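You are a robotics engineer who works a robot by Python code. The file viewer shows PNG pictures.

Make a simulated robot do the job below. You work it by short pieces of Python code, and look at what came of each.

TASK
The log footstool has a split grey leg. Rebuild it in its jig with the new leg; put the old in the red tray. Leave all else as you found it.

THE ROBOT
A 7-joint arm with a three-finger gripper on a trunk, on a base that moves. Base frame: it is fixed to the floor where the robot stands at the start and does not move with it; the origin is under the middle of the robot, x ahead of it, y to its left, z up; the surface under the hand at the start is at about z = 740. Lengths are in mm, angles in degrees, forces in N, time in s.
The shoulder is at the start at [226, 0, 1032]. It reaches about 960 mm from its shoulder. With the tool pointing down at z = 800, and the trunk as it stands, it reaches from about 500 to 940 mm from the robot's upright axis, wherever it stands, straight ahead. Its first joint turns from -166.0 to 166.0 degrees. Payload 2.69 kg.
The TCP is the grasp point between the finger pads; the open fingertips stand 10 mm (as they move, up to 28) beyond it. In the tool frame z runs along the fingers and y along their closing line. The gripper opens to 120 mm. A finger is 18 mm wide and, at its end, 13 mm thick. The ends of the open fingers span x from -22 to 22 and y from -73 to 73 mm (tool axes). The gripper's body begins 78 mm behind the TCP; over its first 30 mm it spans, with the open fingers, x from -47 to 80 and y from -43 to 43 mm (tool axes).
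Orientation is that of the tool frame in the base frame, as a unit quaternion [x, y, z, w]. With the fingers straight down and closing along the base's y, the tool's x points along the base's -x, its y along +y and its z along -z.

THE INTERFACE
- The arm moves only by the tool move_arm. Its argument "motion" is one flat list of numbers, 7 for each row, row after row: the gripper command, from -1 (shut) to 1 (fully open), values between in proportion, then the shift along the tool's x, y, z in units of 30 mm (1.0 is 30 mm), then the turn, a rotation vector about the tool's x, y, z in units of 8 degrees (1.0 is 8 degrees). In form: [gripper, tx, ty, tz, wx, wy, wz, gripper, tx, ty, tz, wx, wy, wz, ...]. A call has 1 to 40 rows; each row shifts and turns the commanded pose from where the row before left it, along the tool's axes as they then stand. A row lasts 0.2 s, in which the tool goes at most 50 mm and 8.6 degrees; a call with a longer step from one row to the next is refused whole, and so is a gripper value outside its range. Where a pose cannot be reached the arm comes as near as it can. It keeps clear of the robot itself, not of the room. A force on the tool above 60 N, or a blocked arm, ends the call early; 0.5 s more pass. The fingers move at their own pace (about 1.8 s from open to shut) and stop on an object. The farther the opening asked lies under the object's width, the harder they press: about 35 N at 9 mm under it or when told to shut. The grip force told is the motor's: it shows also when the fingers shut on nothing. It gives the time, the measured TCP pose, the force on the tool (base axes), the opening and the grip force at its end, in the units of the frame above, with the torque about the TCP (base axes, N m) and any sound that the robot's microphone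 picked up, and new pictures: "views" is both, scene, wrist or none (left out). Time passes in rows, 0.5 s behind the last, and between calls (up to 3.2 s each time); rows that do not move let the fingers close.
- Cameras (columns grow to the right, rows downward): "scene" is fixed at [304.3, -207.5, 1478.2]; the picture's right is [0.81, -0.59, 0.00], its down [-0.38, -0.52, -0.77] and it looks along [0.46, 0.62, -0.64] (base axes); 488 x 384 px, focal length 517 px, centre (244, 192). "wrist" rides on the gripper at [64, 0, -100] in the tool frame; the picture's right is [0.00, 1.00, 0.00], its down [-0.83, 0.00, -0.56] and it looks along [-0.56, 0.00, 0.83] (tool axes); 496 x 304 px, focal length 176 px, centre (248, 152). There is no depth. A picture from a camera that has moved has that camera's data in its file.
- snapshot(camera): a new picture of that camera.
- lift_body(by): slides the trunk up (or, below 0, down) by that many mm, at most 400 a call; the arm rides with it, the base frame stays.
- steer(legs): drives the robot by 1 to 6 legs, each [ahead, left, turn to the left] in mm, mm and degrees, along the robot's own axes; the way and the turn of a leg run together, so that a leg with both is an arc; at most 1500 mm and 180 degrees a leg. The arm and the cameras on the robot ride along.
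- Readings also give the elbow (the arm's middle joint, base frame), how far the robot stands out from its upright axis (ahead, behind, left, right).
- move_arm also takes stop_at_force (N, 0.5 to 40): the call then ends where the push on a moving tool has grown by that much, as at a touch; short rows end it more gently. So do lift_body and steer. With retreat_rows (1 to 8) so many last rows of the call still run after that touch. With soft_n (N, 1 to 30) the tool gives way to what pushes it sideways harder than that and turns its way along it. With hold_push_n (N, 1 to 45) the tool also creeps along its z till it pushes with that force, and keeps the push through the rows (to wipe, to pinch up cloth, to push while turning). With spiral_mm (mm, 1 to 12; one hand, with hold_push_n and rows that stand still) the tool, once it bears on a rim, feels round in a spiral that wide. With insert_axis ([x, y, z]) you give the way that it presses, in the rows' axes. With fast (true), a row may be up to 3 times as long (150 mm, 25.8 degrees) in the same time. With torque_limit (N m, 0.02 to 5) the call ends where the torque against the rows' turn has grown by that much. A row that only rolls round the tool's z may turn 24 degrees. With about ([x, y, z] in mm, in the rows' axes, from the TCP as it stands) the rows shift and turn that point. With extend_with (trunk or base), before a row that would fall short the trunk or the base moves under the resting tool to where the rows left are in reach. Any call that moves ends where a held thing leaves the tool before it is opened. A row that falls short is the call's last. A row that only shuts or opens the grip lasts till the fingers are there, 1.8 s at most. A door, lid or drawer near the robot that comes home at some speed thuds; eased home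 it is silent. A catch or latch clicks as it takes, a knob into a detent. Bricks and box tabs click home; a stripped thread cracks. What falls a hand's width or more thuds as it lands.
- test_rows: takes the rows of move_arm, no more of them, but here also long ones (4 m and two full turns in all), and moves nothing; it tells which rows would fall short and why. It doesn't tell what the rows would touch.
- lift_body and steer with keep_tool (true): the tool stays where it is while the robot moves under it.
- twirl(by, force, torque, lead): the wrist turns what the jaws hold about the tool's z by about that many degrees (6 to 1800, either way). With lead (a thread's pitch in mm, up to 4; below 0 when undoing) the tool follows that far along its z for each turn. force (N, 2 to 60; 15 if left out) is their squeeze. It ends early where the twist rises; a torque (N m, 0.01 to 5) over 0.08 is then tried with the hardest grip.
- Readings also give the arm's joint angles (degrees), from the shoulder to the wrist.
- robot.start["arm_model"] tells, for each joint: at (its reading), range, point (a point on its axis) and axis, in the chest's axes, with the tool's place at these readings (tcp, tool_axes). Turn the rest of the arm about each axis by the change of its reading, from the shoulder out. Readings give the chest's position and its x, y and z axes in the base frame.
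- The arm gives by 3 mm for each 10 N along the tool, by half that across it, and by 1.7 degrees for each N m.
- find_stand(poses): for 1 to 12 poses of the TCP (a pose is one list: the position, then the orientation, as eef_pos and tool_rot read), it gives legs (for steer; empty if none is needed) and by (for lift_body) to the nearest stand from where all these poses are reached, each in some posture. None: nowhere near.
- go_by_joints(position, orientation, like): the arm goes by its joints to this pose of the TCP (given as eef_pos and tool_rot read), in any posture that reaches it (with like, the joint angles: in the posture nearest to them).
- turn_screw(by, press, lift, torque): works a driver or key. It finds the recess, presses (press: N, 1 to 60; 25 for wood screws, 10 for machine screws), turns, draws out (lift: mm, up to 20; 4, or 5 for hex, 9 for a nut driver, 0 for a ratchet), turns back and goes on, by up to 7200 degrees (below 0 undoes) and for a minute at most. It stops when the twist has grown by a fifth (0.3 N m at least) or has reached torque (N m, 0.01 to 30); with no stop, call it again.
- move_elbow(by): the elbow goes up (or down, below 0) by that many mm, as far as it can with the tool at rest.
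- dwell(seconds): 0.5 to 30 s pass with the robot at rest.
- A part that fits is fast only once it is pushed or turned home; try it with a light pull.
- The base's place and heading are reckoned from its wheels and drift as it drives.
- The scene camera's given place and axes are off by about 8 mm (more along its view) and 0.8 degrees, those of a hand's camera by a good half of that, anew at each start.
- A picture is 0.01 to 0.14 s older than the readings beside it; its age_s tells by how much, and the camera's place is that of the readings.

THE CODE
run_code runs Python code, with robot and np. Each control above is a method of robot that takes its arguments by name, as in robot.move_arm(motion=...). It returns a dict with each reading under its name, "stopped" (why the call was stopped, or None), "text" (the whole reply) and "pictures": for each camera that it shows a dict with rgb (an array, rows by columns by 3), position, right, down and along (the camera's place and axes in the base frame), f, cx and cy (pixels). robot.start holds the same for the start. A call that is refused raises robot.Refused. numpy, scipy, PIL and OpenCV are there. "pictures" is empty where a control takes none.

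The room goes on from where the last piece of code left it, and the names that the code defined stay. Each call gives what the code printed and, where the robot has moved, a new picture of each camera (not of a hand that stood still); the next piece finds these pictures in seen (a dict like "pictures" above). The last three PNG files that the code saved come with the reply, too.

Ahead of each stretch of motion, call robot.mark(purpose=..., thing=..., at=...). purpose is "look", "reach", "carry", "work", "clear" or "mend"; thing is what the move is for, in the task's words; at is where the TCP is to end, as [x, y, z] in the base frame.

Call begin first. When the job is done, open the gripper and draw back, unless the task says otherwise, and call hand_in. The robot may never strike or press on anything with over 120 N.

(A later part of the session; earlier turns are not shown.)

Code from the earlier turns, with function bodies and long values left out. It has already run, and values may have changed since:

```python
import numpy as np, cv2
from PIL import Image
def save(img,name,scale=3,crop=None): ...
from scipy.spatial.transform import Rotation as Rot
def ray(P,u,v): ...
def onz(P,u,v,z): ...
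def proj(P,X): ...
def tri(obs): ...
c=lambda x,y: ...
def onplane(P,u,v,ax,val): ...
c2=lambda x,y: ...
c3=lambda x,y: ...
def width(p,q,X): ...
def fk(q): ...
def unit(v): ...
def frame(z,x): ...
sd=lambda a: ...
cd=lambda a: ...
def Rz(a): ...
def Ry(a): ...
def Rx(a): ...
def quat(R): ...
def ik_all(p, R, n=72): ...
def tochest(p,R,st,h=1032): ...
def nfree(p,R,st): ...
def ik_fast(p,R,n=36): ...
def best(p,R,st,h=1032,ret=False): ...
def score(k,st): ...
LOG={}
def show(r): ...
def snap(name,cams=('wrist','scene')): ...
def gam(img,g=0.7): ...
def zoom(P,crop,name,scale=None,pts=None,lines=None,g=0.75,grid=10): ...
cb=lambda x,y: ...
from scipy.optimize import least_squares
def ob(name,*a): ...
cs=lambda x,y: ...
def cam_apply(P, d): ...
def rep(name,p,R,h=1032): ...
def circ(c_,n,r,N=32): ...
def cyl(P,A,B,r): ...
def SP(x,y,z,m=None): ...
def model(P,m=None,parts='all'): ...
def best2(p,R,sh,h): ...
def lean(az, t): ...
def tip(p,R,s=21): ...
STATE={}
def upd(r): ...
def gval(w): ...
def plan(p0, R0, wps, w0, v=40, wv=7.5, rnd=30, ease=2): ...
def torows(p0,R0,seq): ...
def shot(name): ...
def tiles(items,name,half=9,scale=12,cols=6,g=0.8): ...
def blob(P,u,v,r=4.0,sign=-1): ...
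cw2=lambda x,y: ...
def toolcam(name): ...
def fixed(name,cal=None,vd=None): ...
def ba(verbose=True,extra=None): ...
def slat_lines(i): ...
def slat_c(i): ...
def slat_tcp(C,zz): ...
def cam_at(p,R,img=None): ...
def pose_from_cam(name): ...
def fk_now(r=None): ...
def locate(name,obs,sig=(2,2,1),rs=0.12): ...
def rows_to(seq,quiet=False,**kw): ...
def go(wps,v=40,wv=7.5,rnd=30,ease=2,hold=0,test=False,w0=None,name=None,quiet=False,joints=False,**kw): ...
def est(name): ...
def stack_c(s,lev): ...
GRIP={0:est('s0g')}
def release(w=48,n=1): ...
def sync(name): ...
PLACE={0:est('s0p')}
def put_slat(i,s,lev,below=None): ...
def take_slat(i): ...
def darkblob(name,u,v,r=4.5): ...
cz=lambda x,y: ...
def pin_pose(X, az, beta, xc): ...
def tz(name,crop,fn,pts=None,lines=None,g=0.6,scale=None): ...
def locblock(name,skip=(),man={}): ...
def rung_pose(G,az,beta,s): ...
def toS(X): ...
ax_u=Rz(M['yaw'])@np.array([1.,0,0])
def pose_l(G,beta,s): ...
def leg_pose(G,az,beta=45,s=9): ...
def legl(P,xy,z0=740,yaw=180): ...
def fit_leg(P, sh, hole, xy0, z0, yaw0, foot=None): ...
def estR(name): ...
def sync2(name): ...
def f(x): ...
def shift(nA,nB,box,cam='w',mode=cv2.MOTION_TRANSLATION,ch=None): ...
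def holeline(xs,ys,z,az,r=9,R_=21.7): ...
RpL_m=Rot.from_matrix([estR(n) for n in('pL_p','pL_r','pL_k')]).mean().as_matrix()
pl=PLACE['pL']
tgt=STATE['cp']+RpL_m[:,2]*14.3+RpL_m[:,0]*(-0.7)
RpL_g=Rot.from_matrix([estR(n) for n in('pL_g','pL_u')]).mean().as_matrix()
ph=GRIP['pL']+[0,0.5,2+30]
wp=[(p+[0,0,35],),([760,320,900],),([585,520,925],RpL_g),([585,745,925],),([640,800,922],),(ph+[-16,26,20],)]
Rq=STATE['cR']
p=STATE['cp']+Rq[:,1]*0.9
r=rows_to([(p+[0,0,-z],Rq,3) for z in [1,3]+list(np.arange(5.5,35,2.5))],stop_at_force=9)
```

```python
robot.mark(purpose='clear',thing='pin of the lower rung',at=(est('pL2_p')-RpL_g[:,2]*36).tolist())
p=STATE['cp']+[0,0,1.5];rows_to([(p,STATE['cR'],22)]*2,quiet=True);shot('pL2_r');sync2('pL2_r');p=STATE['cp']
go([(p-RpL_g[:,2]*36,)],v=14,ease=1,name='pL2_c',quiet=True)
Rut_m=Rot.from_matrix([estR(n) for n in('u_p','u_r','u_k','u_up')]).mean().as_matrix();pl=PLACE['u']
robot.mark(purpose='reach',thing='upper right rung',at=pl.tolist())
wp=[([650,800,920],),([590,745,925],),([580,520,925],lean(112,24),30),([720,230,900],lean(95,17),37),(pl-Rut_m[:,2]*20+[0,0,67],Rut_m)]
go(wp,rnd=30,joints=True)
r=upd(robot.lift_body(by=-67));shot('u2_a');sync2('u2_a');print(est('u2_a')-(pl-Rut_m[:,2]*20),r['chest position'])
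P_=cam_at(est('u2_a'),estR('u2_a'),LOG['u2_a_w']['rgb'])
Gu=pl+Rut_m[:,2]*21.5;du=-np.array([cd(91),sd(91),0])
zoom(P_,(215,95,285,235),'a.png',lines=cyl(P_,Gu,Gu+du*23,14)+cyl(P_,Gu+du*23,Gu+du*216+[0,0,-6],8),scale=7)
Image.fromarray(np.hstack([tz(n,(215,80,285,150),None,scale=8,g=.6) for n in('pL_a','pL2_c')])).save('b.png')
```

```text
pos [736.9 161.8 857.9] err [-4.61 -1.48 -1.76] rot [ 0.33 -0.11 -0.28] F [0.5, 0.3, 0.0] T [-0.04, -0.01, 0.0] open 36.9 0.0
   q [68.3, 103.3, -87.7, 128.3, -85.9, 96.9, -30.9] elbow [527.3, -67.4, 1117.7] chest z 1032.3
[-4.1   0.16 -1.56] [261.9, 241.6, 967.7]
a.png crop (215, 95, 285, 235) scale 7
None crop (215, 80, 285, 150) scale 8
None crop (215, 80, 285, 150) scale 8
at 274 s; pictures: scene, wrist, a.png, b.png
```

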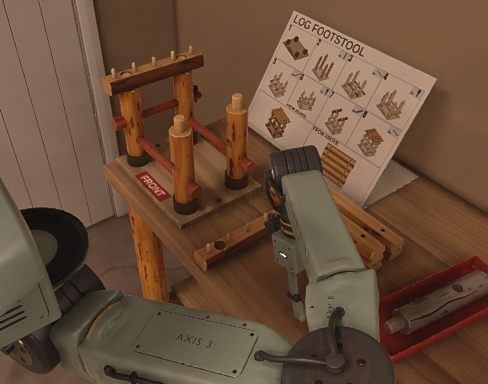

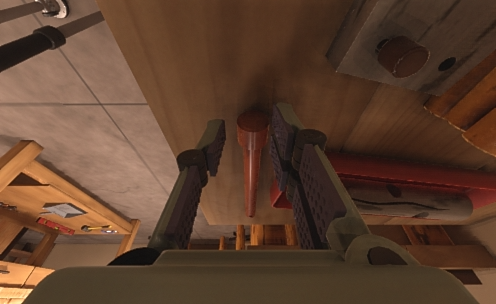

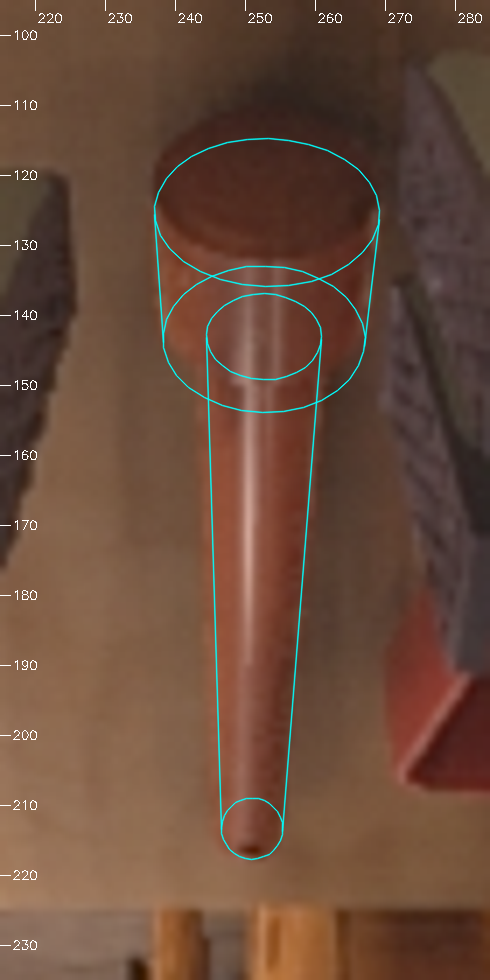

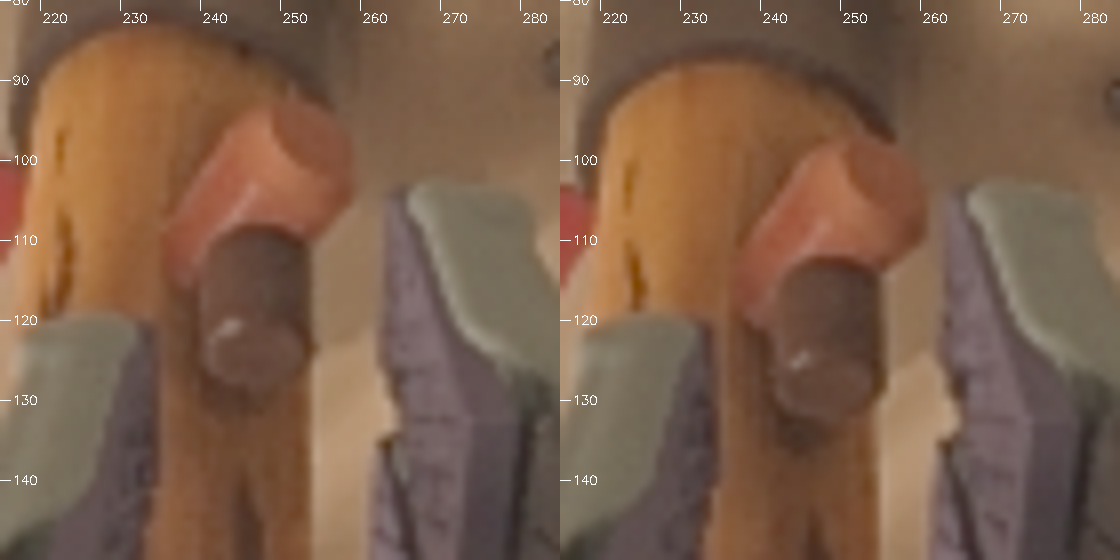

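```python
Pr=cam_at(est('u_r'),estR('u_r'));Pu=cam_at(est('u_up'),estR('u_up'))
print(tri([(Pr,248.0,129.6),(P_,252.5,121.3),(Pu,248.6,86.8)]),Gu,onz(P_,252.5,121.3,754),onz(Pr,248,129.6,754))
tgt=pl+np.array([0,1.5,0.3])
go([(tgt-Rut_m[:,2]*15,Rut_m)],v=6,ease=0,name='u2_b',quiet=True);sync2('u2_b')
r=go([(tgt,Rut_m)],v=4,ease=0,stop_at_force=3,name='u2_c');print(est('u2_c')-pl)
r=rows_to([(STATE['cp'],STATE['cR'],16)]*2);shot('u2_g')
print('head',shift('u_p','u2_g',(236,125,261,168)),'tip',shift('u_p','u2_g',(239,208,256,230)))
Image.fromarray(np.hstack([tz(n,(220,105,276,240),None,scale=7) for n in('u_p','u2_c','u2_g')])).save('a.png')
```

```text
(array([741.27, 152.53, 749.59]), [array([-0.2, -0.4]), array([0.2, 0.4]), array([-0. , -0.1])]) [741.57 151.88 752.76] [740.91 156.66 754.  ] [741.38 156.16 754.  ]
pos [740.  159.  774.1] err [-1.54 -0.28  0.37] rot [-0.08  0.13 -0.23] F [0.4, -0.1, 0.0] T [-0.03, 0.01, -0.03] open 36.9 0.1
[-1.1   1.95  0.85]
pos [739.9 159.  774.3] err [-1.64 -0.28  0.57] rot [0.17 0.09 0.02] F [-0.3, -0.2, -0.4] T [0.02, -0.02, -0.02] open 27.1 35.2
  > mean force: [-0.13, 0.01, -0.1]
head [ 0.03 -3.34  0.99] tip [ 0.07 -0.56  0.99]
None crop (220, 105, 276, 240) scale 7
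None crop (220, 105, 276, 240) scale 7
None crop (220, 105, 276, 240) scale 7
at 277 s; pictures: scene, wrist, a.png
```

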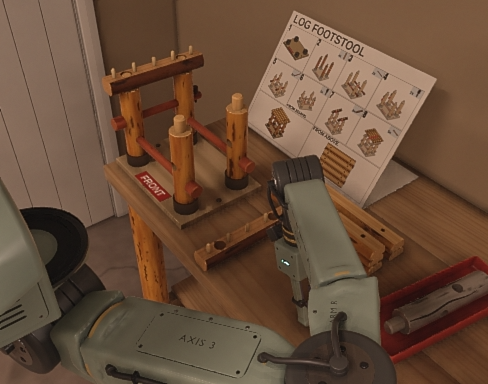

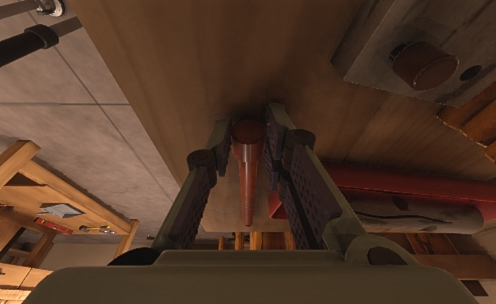

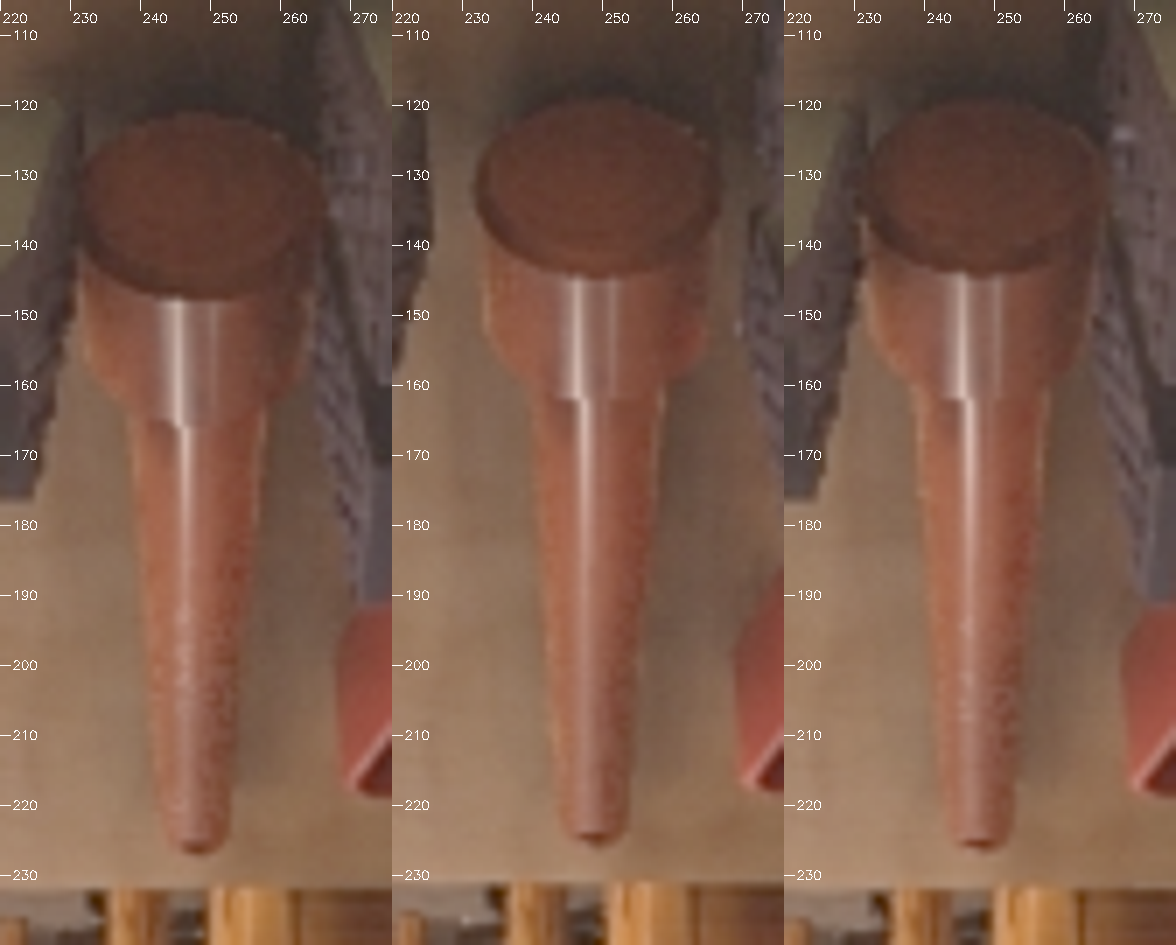

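```python
sync2('u2_g');p=STATE['cp'];Rg=Rot.from_matrix([estR('u2_g'),estR('u2_c')]).mean().as_matrix();STATE['cR']=Rg
def Ru_at(az,up=1.8):   # rung heading so that the hand leans toward az; pitched level
    return Rz(az-91)@Rg@Rot.from_euler('y',-up,degrees=True).as_matrix()
print(Ru_at(91)[:,2],Rg[:,2],estR('u_3')[:,2],Ru_at(181.17)[:,2])
dyaw=np.degrees(Rot.from_matrix(Rot.from_matrix([estR('u_3'),estR('u_2'),estR('u_1')]).mean().as_matrix()@Ru_at(181.17).T).as_rotvec());print(dyaw)
R3=Rz(dyaw[2])@Ru_at(181.17)
p3=GRIP['u']-ax_u*211+[0,-0.2,2.5]
robot.mark(purpose='carry',thing='upper right rung',at=p3.tolist())
wp=[(p+[0,0,45],Ru_at(91)),([738,220,860],Ru_at(95)),([680,380,900],Ru_at(120)),([560,470,905],Ru_at(150)),(p3+[-1,0,5],Ru_at(165)),(p3,R3)]
go(wp,test=True,v=35,wv=6,rnd=12)
go(wp,v=35,wv=6,rnd=12,joints=True,name='u2_k',hold=1)
print(est('u2_k')-p3,np.degrees(Rot.from_matrix(estR('u2_k')@R3.T).as_rotvec()))
Image.fromarray(np.hstack([tz(n,(232,205,264,245),None,scale=20) for n in('u_3','u2_k')])).save('a.png')
print('bg',shift('u_3','u2_k',(262,198,285,245)),shift('u_3','u2_k',(222,196,237,240)))
```

```text
[-0.   -0.3  -0.95] [-0.   -0.27 -0.96] [ 0.3   0.01 -0.95] [ 0.3   0.   -0.95]
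[ 0.52 -0.05  0.05]
22 every row is in reach
pos [451.4 503.4 887.5] err [ 0.31 -0.7  -0.18] rot [-0.05 -0.29  0.01] F [0.1, 0.2, -0.5] T [0.03, 0.03, -0.02] open 27.1 34.9
   q [-5.6, 112.9, -65.7, 142.4, -65.8, 101.3, -29.8] elbow [681.6, 311.0, 1121.2] chest z 967.2
[ 0.11  0.28 -0.28] [ 0.   -0.26  0.2 ]
None crop (232, 205, 264, 245) scale 20
None crop (232, 205, 264, 245) scale 20
bg [ 1.5  -0.6   0.98] [ 2.12 -1.06  0.97]
at 282 s; pictures: scene, wrist, a.png
```

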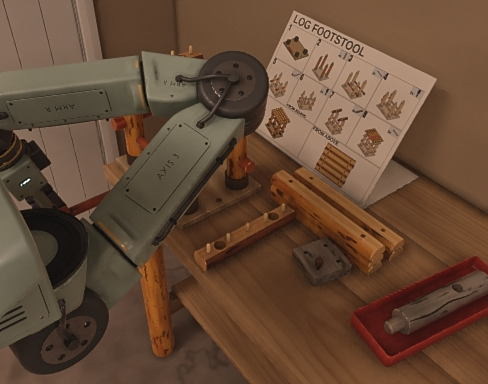

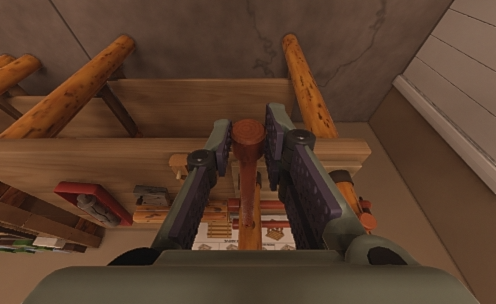

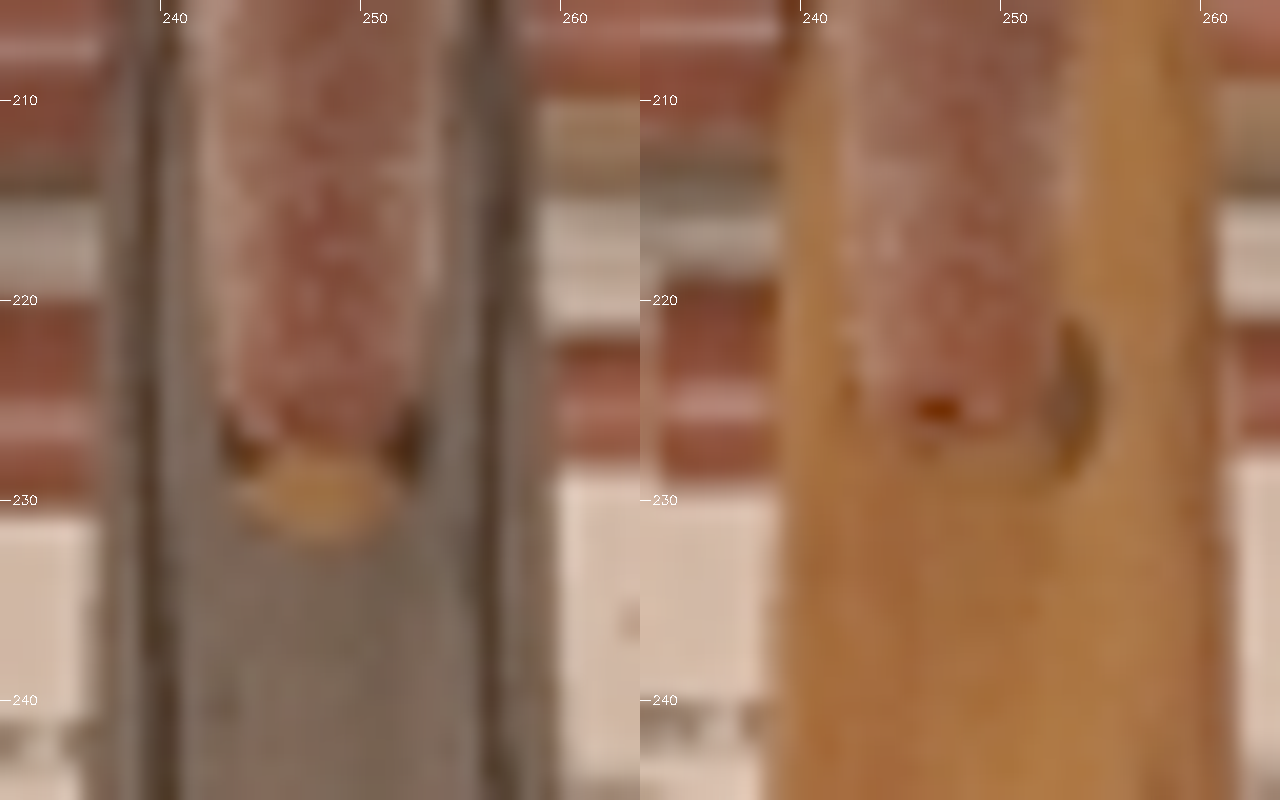

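```python
def gray(n): 
    a=LOG[n+'_w']['rgb'].astype(np.float32).mean(2);a=cv2.GaussianBlur(a,(0,0),0.6);m=cv2.GaussianBlur(a,(0,0),6);return (a-m)/(m+10)
def track(A,B,u,v,h=7,m=7,guess=(0,0)):
    u,v=int(round(u)),int(round(v));gu,gv=int(round(u+guess[0])),int(round(v+guess[1]))
    if min(u-h,v-h,gu-h-m,gv-h-m)<0 or max(u+h,gu+h+m)>A.shape[1] or max(v+h,gv+h+m)>A.shape[0]: return None
    T=A[v-h:v+h,u-h:u+h];res=cv2.matchTemplate(B[gv-h-m:gv+h+m,gu-h-m:gu+h+m],T,cv2.TM_CCOEFF_NORMED);_,mx,_,loc=cv2.minMaxLoc(res)
    Wm=np.array([[1,0,gu-h-m+loc[0]],[0,1,gv-h-m+loc[1]]],np.float32)
    try: cc,Wm=cv2.findTransformECC(T,B,Wm,cv2.MOTION_TRANSLATION,(3,40,1e-4),None,1)
    except cv2.error: return None
    return (u,v,Wm[0,2]+h,Wm[1,2]+h,cc)
def relpose(nA,nB,feats,verbose=True):
    # feats: (u,v,z) in picture A. returns pose of B in A's frame of reference
    A,B=gray(nA),gray(nB);PA=cam_at(est(nA),estR(nA));PB=cam_at(est(nB),estR(nB));obs=[]
    for f_ in feats:
        u,v,z=f_[:3];X=onz(PA,round(u),round(v),z) if len(f_)==3 else onplane(PA,round(u),round(v),f_[3],z)
        t=track(A,B,u,v,guess=proj(PB,X)-[round(u),round(v)])
        if t and t[4]>0.75: obs.append((X,t[2],t[3]))
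    p0,R0=est(nB),estR(nB)
    def f(x):
        C=cam_at(p0+x[:3],Rot.from_rotvec(np.radians(x[3:])).as_matrix()@R0)
        return np.r_[np.ravel([proj(C,X)-[u,v] for X,u,v in obs])/.25,x[:3]/3,x[3:]/.5]
    s=least_squares(f,np.zeros(6),loss='soft_l1')
    if verbose: print(len(obs),'corr',s.x,'sig',np.sqrt(np.diag(np.linalg.inv(s.jac.T@s.jac))),'res',np.round(s.fun[:-6]*.25,1).tolist())
    return p0+s.x[:3],Rot.from_rotvec(np.radians(s.x[3:])).as_matrix()@R0
F=[(289,36,0),(124,38,0),(37,64,0),(372,50,0),(364,30,0),(388,70,0),(402,78,0),(366,143,730),(366,155,740),(338,176,770),(368,222,864),(178,160,760),(133,226,762),(150,195,762),(215,231,1060,0),(272,234,1050,0),(328,130,650,0),(52,186,762)]
pv,Rv=relpose('u_3','u2_k',F)
print('true',pv-p3,np.degrees(Rot.from_matrix(Rv@R3.T).as_rotvec()))
def enh(n,crop,scale=20,ch=None):
    a=LOG[n+'_w']['rgb'].astype(float);x0,y0,x1,y1=crop;s=a[y0:y1,x0:x1];lo,hi=np.percentile(s,[0.5,99.5],axis=(0,1));a=np.clip((a-lo)/(hi-lo),0,1)*255
    return zoom(a.astype(np.uint8),crop,None,scale=scale,g=1,grid=5)
Image.fromarray(np.hstack([enh(n,(240,215,258,237),scale=34) for n in('u_3','u2_k')])).save('a.png')
```

```text
18 corr [-1.02 -1.42 -0.15 -0.02  0.18 -0.7 ] sig [0.43 0.53 0.31 0.03 0.04 0.03] res [-0.2, -0.0, -0.2, 0.1, 0.0, 0.1, 0.1, -0.1, 0.1, -0.1, -0.2, 0.1, 0.1, -0.1, -0.5, -0.0, -0.2, 0.2, 1.5, -0.2, 0.6, 0.4, 1.4, -0.3, -0.1, -0.2, -0.4, -0.2, -0.4, 0.0, -0.0, 0.1, -0.1, 0.2, 0.1, -0.0]
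true [-0.91 -1.15 -0.43] [-0.02 -0.08 -0.5 ]
None crop (240, 215, 258, 237) scale 34
None crop (240, 215, 258, 237) scale 34
at 282 s; pictures: a.png
```

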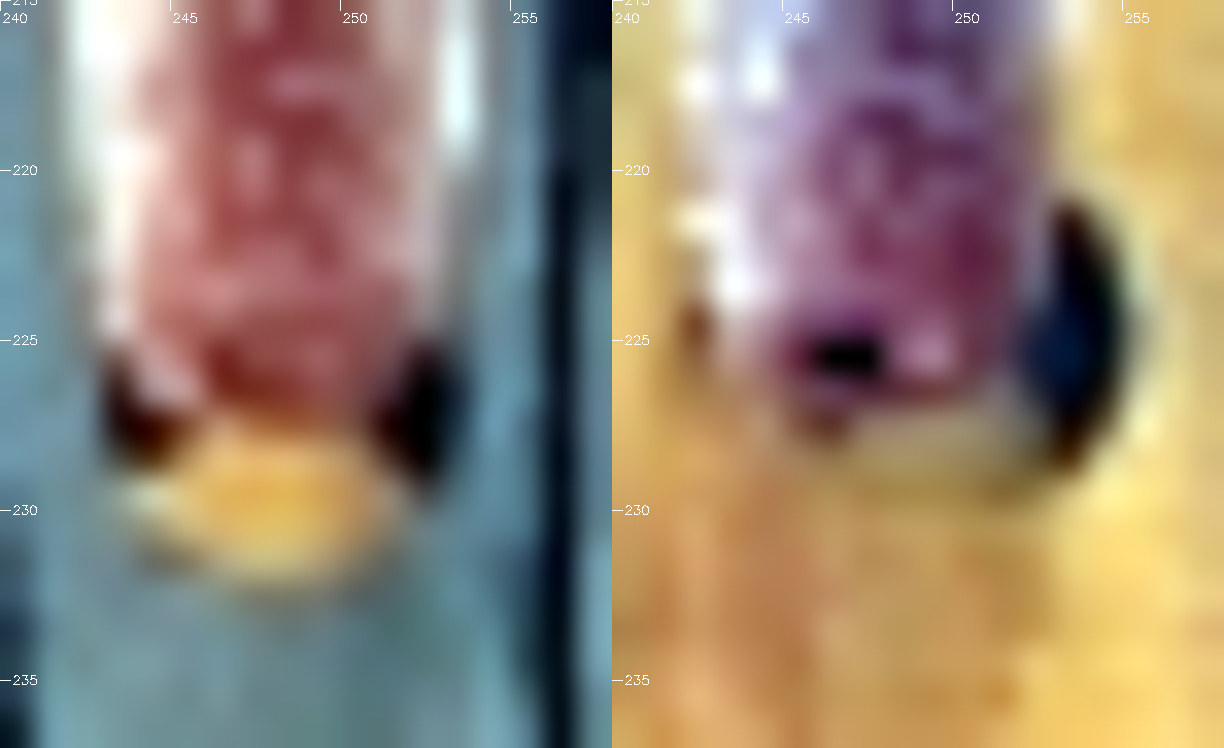

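```python
Rq=Rz(0.6)@Ry(0.55)@STATE['cR'];p=STATE['cp']+[0,1.3,0]+ax_u*5
r=rows_to([(p-ax_u*2,Rq,16),(p,Rq,16),(p,Rq,16)],stop_at_force=4);shot('u2_k2')
pv,Rv=relpose('u_3','u2_k2',F)
print('true',toS(pv)-toS(GRIP['u']),np.degrees(Rot.from_matrix(Rv@R3.T).as_rotvec()))
Image.fromarray(np.hstack([enh(n,(240,215,258,237),scale=34) for n in('u_3','u2_k2')])).save('a.png')
```

```text
pos [457.3 503.9 887.8] err [ 1.22 -1.6   0.12] rot [ 0.22 -0.27 -0.08] F [0.3, 0.7, -0.1] T [-0.03, 0.05, -0.02] open 27.1 34.8
18 corr [-1.77 -0.6  -0.51  0.03 -0.03  0.02] sig [0.39 0.52 0.28 0.03 0.04 0.04] res [0.0, 0.1, 0.1, 0.3, -0.4, 0.1, 0.0, -0.0, 0.1, -0.2, 0.1, 0.1, -0.0, -0.1, 0.4, -0.1, 0.2, 0.1, -0.8, 0.1, -1.5, -0.0, 0.5, -0.7, 0.1, 0.0, -0.3, -0.0, -0.6, -0.1, 0.1, 0.1, 0.0, -0.0, -0.0, 0.1]
true [-206.46   -0.32    1.22] [0.27 0.22 0.7 ]
None crop (240, 215, 258, 237) scale 34
None crop (240, 215, 258, 237) scale 34
at 283 s; pictures: scene, wrist, a.png
```

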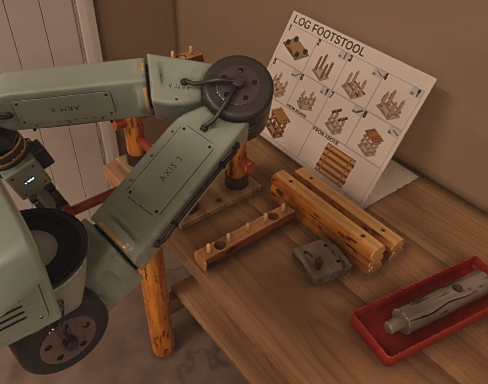

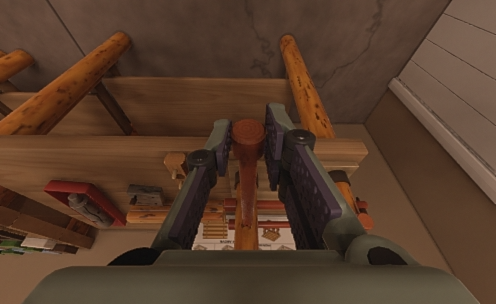

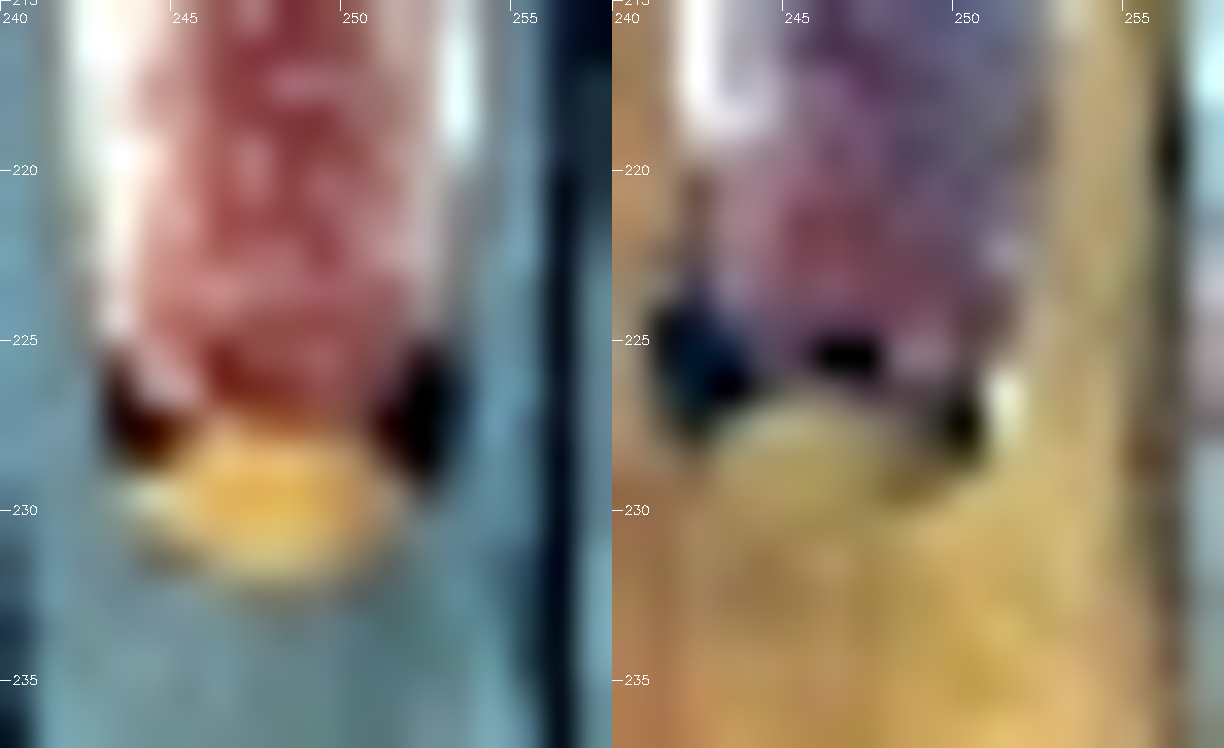

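```python
Rq=Rz(-0.3)@STATE['cR'];p=STATE['cp']
robot.mark(purpose='work',thing='upper right rung',at=GRIP['u'].tolist())
r=rows_to([(p+ax_u*d,Rq,16) for d in [1,3,6,9,12,15,18]+list(np.arange(22,67,4))],stop_at_force=5);shot('u2_1')
print(toS(est('u2_1'))-toS(GRIP['u']))
if not r['stopped']:
    p=STATE['cp'];r=go([(p+ax_u*64,)],v=5,ease=0,stop_at_force=5,name='u2_2',hold=2);print(toS(est('u2_2'))-toS(GRIP['u']))
    Image.fromarray(np.hstack([tz(n,(205,110,295,255),None,scale=6) for n in('u_1','u2_2')])).save('a.png')
    zoom(LOG['u2_2_s'],(150,110,270,220),'b.png')
```

```text
pos [521.7 506.8 885.7] err [-0.37 -0.05 -1.98] rot [-0.1  -0.38  0.05] F [-0.1, 0.3, 0.8] T [0.0, -0.16, -0.04] open 27.1 34.7
[-139.73    1.73    0.94]
pos [534.2 507.7 886.7] err [-51.86  -0.45  -0.98] rot [-0.12 -0.14  0.16] F [0.1, -0.6, 0.2] T [-0.01, 0.0, -0.04] open 27.1 35.1
  > stopped in row 4: the force on the tool changed by as much as was asked; the commanded pose now lies on the row's line, as far along as the tool got
[-128.49    1.67    1.99]
None crop (205, 110, 295, 255) scale 6
None crop (205, 110, 295, 255) scale 6
b.png crop (150, 110, 270, 220) scale 9
at 289 s; pictures: scene, wrist, a.png, b.png
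```

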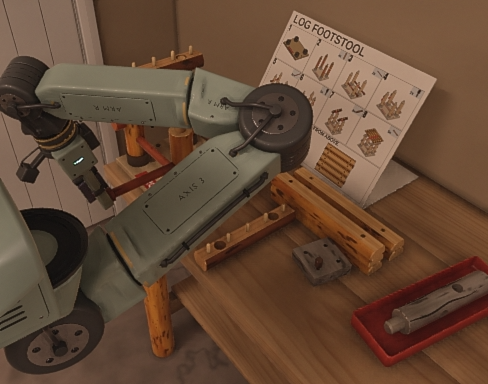

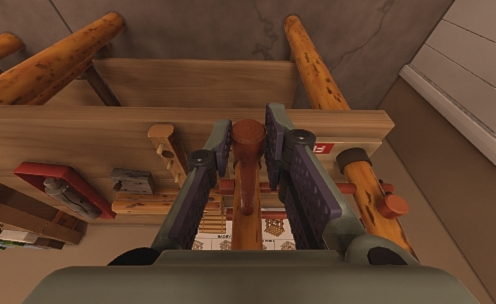

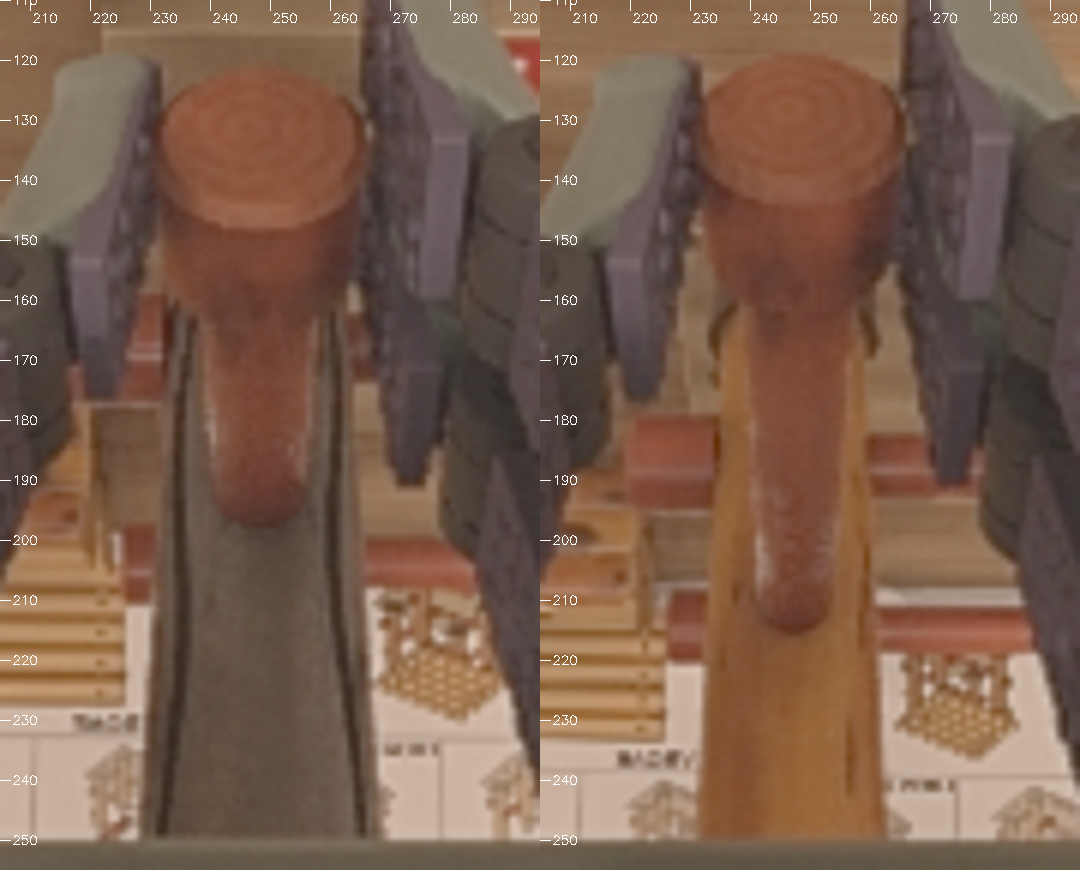

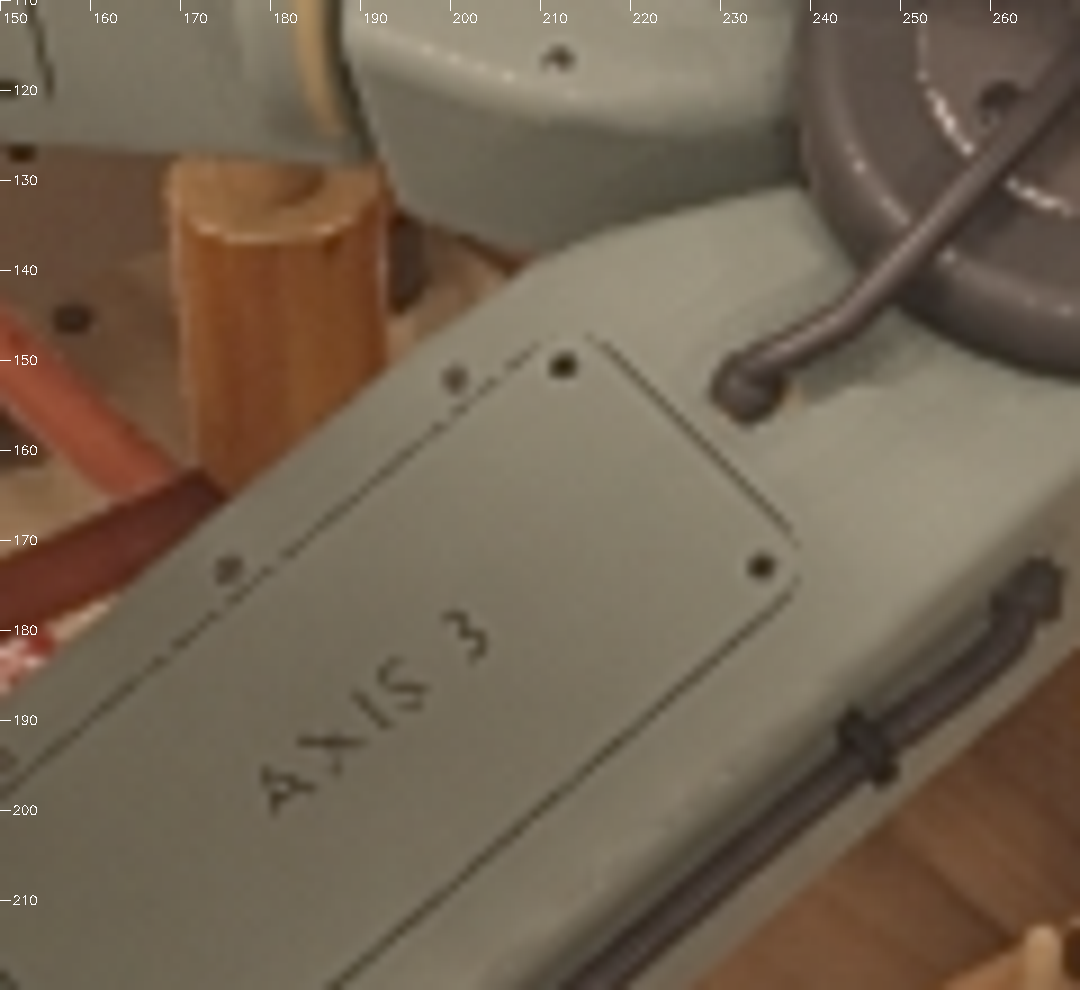

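```python
def autofeats(nA,n=40):
    # corner features on the table top / floor, away from the hand
    A=gray(nA);PA=cam_at(est(nA),estR(nA));return A,PA
zoom(LOG['u_2_w'],(0,0,496,255),'a.png',scale=3,grid=20)
F2=[(290,22,0),(113,22,0),(10,45,0),(368,35,0),(365,15,0),(390,50,0),(405,70,0),(387,117,730),(386,130,740),(349,158,770),(388,206,864),(166,137,760),(118,203,762),(135,183,762),(215,226,1060,0),(275,229,1050,0),(322,150,756),(20,178,762)]
for n in('u2_1','u2_2'):
    pv,Rv=relpose('u_2',n,F2);print(n,toS(pv)-toS(est('u_2')),np.degrees(Rot.from_matrix(Rv@estR('u_2').T).as_rotvec()))
print('head',shift('u2_k','u2_2',(236,122,261,160)))
```

```text
a.png crop (0, 0, 496, 255) scale 3
17 corr [-0.07 -0.89 -0.41 -0.04  0.07  0.03] sig [0.33 0.47 0.26 0.03 0.04 0.04] res [0.0, 0.0, 0.1, 0.2, -0.0, -0.1, -0.1, 0.0, 0.0, -0.2, -0.3, -0.1, 0.1, 0.2, 0.0, -0.0, 0.8, -0.4, -0.3, 0.2, 0.4, -0.4, 0.3, -0.7, -0.4, -0.0, -4.4, 0.1, 0.1, 0.1, -0.2, 0.2, -0.1, 0.2]
u2_1 [-0.33  0.79 -0.03] [-0.76  0.15  0.46]
17 corr [-0.26 -1.43 -0.86 -0.07 -0.12 -0.04] sig [0.3  0.35 0.24 0.03 0.04 0.04] res [0.1, 0.0, -0.1, 0.2, 0.2, -0.3, 0.1, 0.1, -0.3, 0.2, -0.1, -0.1, 0.1, -0.6, -0.0, 0.1, 1.3, -0.4, -0.8, 0.3, 0.1, 0.0, 0.7, 0.1, -0.3, -0.1, -0.3, 0.0, -0.1, -0.1, 0.0, 0.2, -0.0, -0.0]
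u2_2 [10.73  0.19  0.58] [-0.81  0.23  0.49]
head [0.05 0.23 0.96]
at 289 s; pictures: a.png
```

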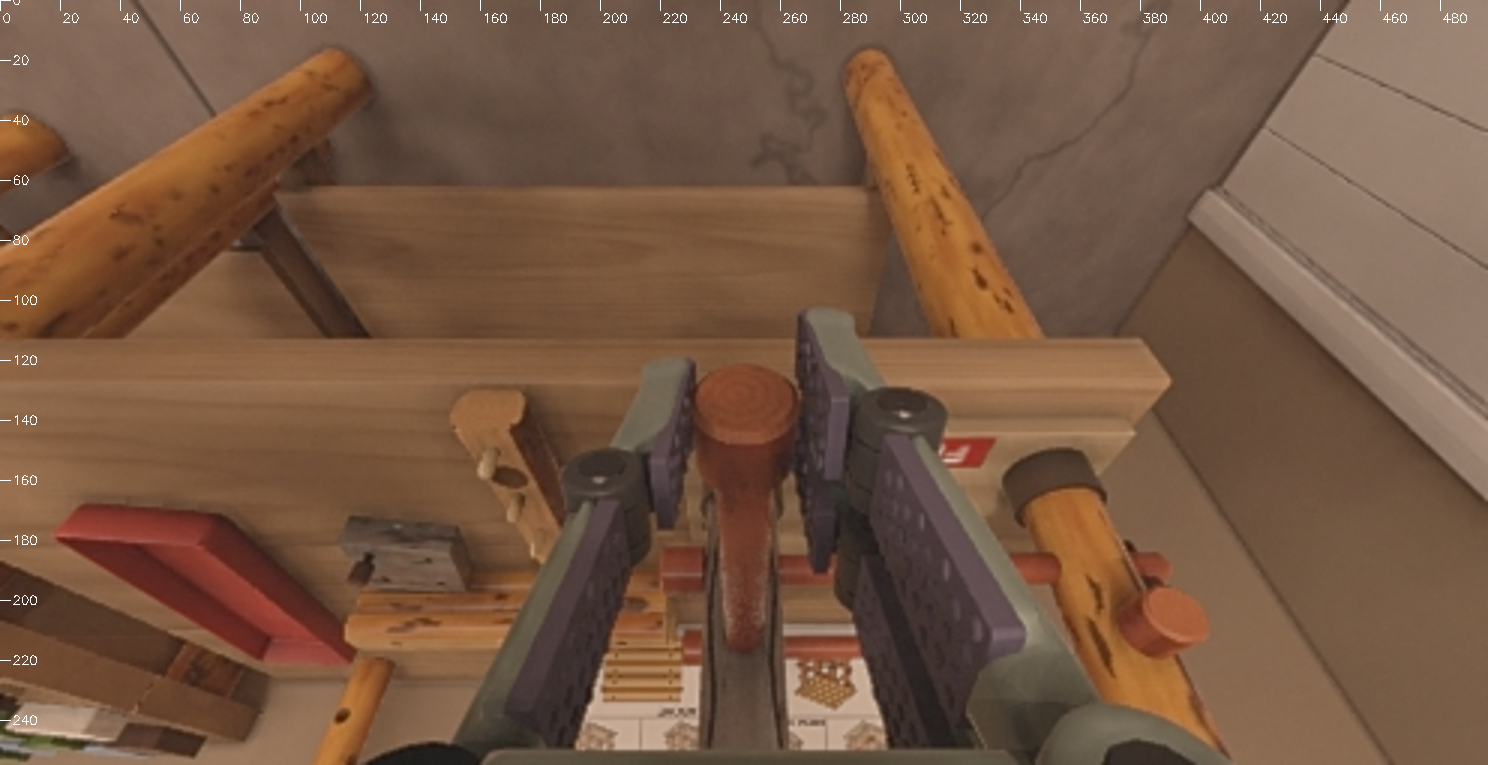

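```python
Rq=Rz(-0.3)@Rx(0.4)@STATE['cR'];p=STATE['cp']+[0,-0.3,2.3]
r=rows_to([(p+ax_u*d,Rq,16) for d in [2,5]+list(np.arange(9.5,55,4.5))]+[(p+ax_u*54.5,Rq,16)],stop_at_force=8);shot('u2_3')
F1=None
print(toS(est('u2_3'))-toS(GRIP['u']))
zoom(LOG['u_1_w'],(0,0,496,255),'a.png',scale=3,grid=20)
zoom(LOG['u2_3_s'],(150,110,270,220),'b.png')
```

```text
pos [540.3 506.1 888.5] err [-48.4   -1.81  -1.48] rot [-0.05 -0.38  0.42] F [0.2, 0.2, -1.0] T [-0.03, 0.02, -0.02] open 27.1 34.6
  > stopped in row 5: the force on the tool changed by as much as was asked; the commanded pose now lies on the row's line, as far along as the tool got
[-122.63    0.25    3.46]
a.png crop (0, 0, 496, 255) scale 3
b.png crop (150, 110, 270, 220) scale 9
at 290 s; pictures: scene, wrist, a.png, b.png
```

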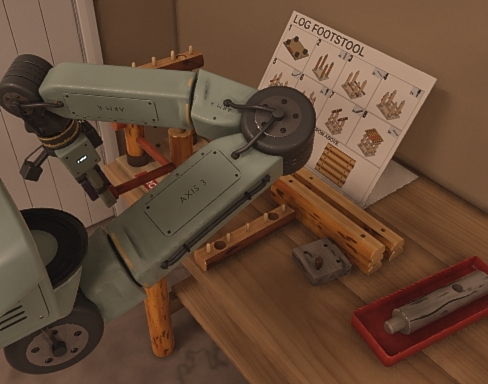

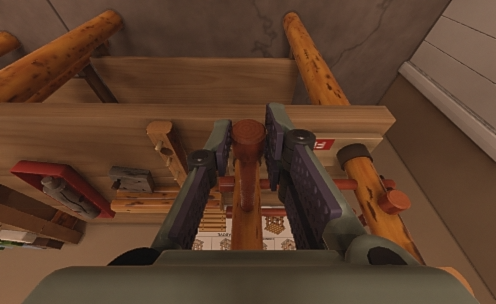

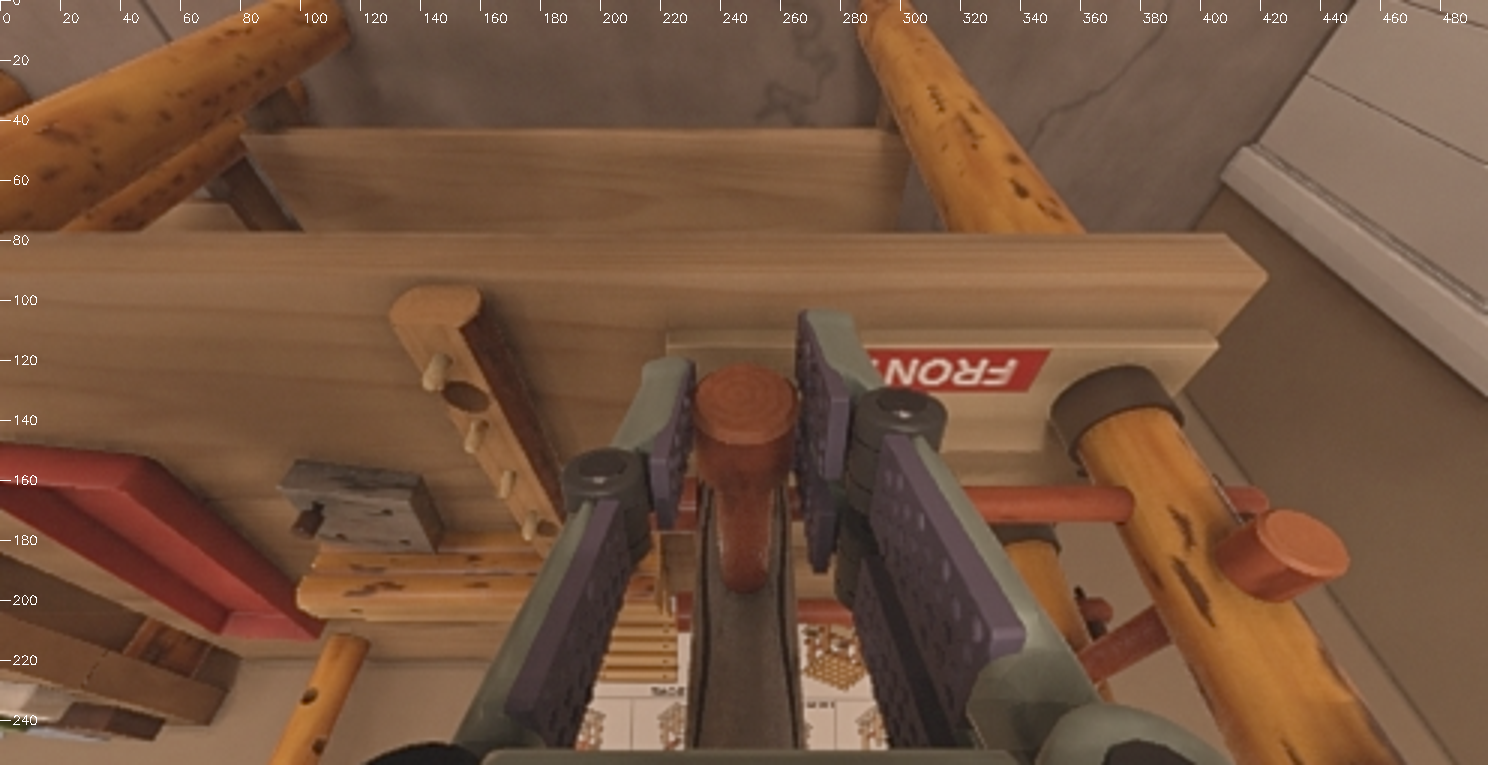

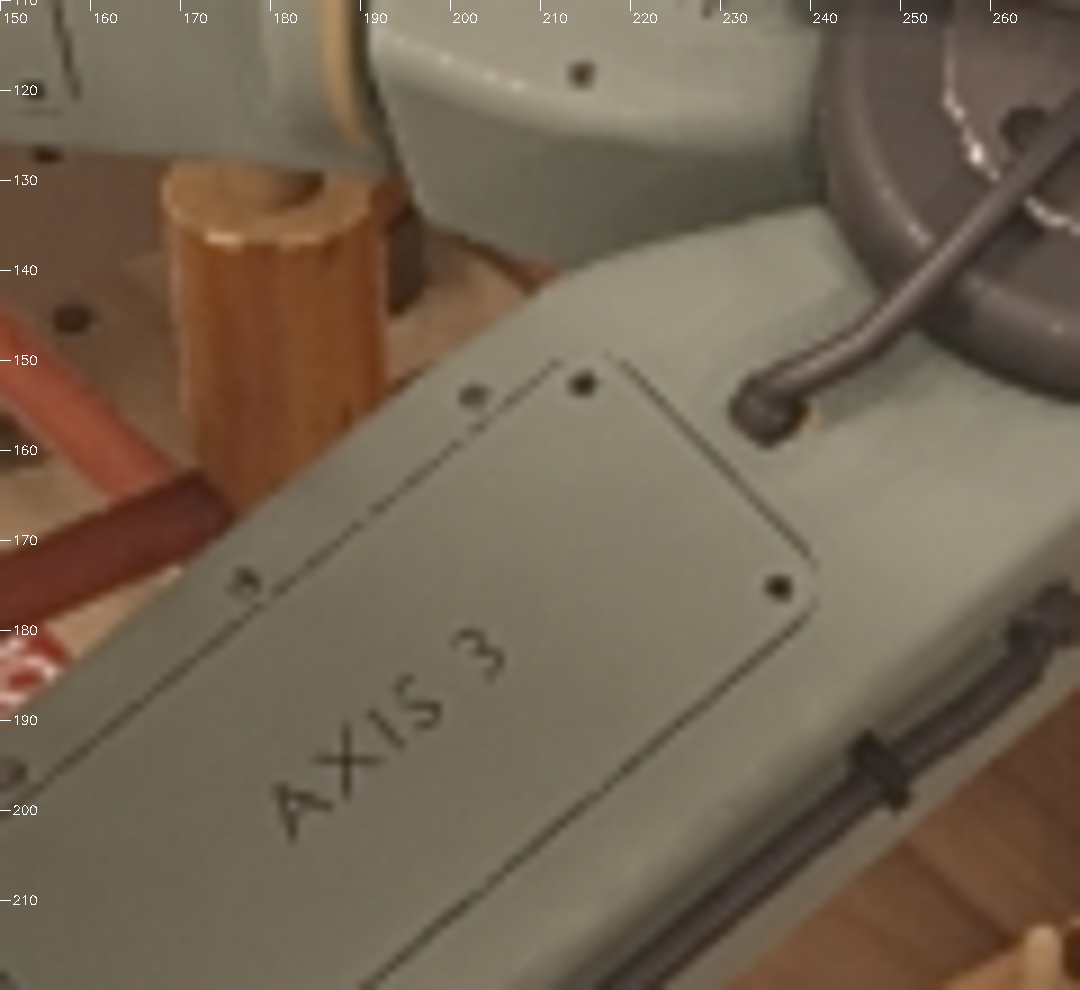

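```python
Rq=STATE['cR'];p=STATE['cp']
r=rows_to([(p+ax_u*d,Rq,16) for d in [1.5,3,4.5,6,6,6]],stop_at_force=16);shot('u2_4')
print(toS(est('u2_4'))-toS(GRIP['u']))
print('leg',shift('l_r','u2_4',(166,131,186,141),cam='s'),shift('u2_3','u2_4',(166,131,186,141),cam='s'),shift('l_r','u2_3',(166,131,186,141),cam='s'))
Image.fromarray(np.hstack([tz(n,(225,150,275,255),None,scale=9) for n in('u_2','u2_3','u2_4')])).save('a.png')
```

```text
pos [545.1 508.  889.3] err [-1.18  0.96 -0.68] rot [-0.03 -0.38  0.31] F [0.5, -0.1, -1.1] T [-0.01, 0.12, -0.04] open 27.1 34.8
  > mean force: [-0.34, -0.1, -0.61]
[-117.3     2.15    4.38]
leg [-0.33 -0.73  0.82] [ 0.43 -0.12  0.95] [-0.76 -0.63  0.8 ]
None crop (225, 150, 275, 255) scale 9
None crop (225, 150, 275, 255) scale 9
None crop (225, 150, 275, 255) scale 9
at 291 s; pictures: scene, wrist, a.png
```

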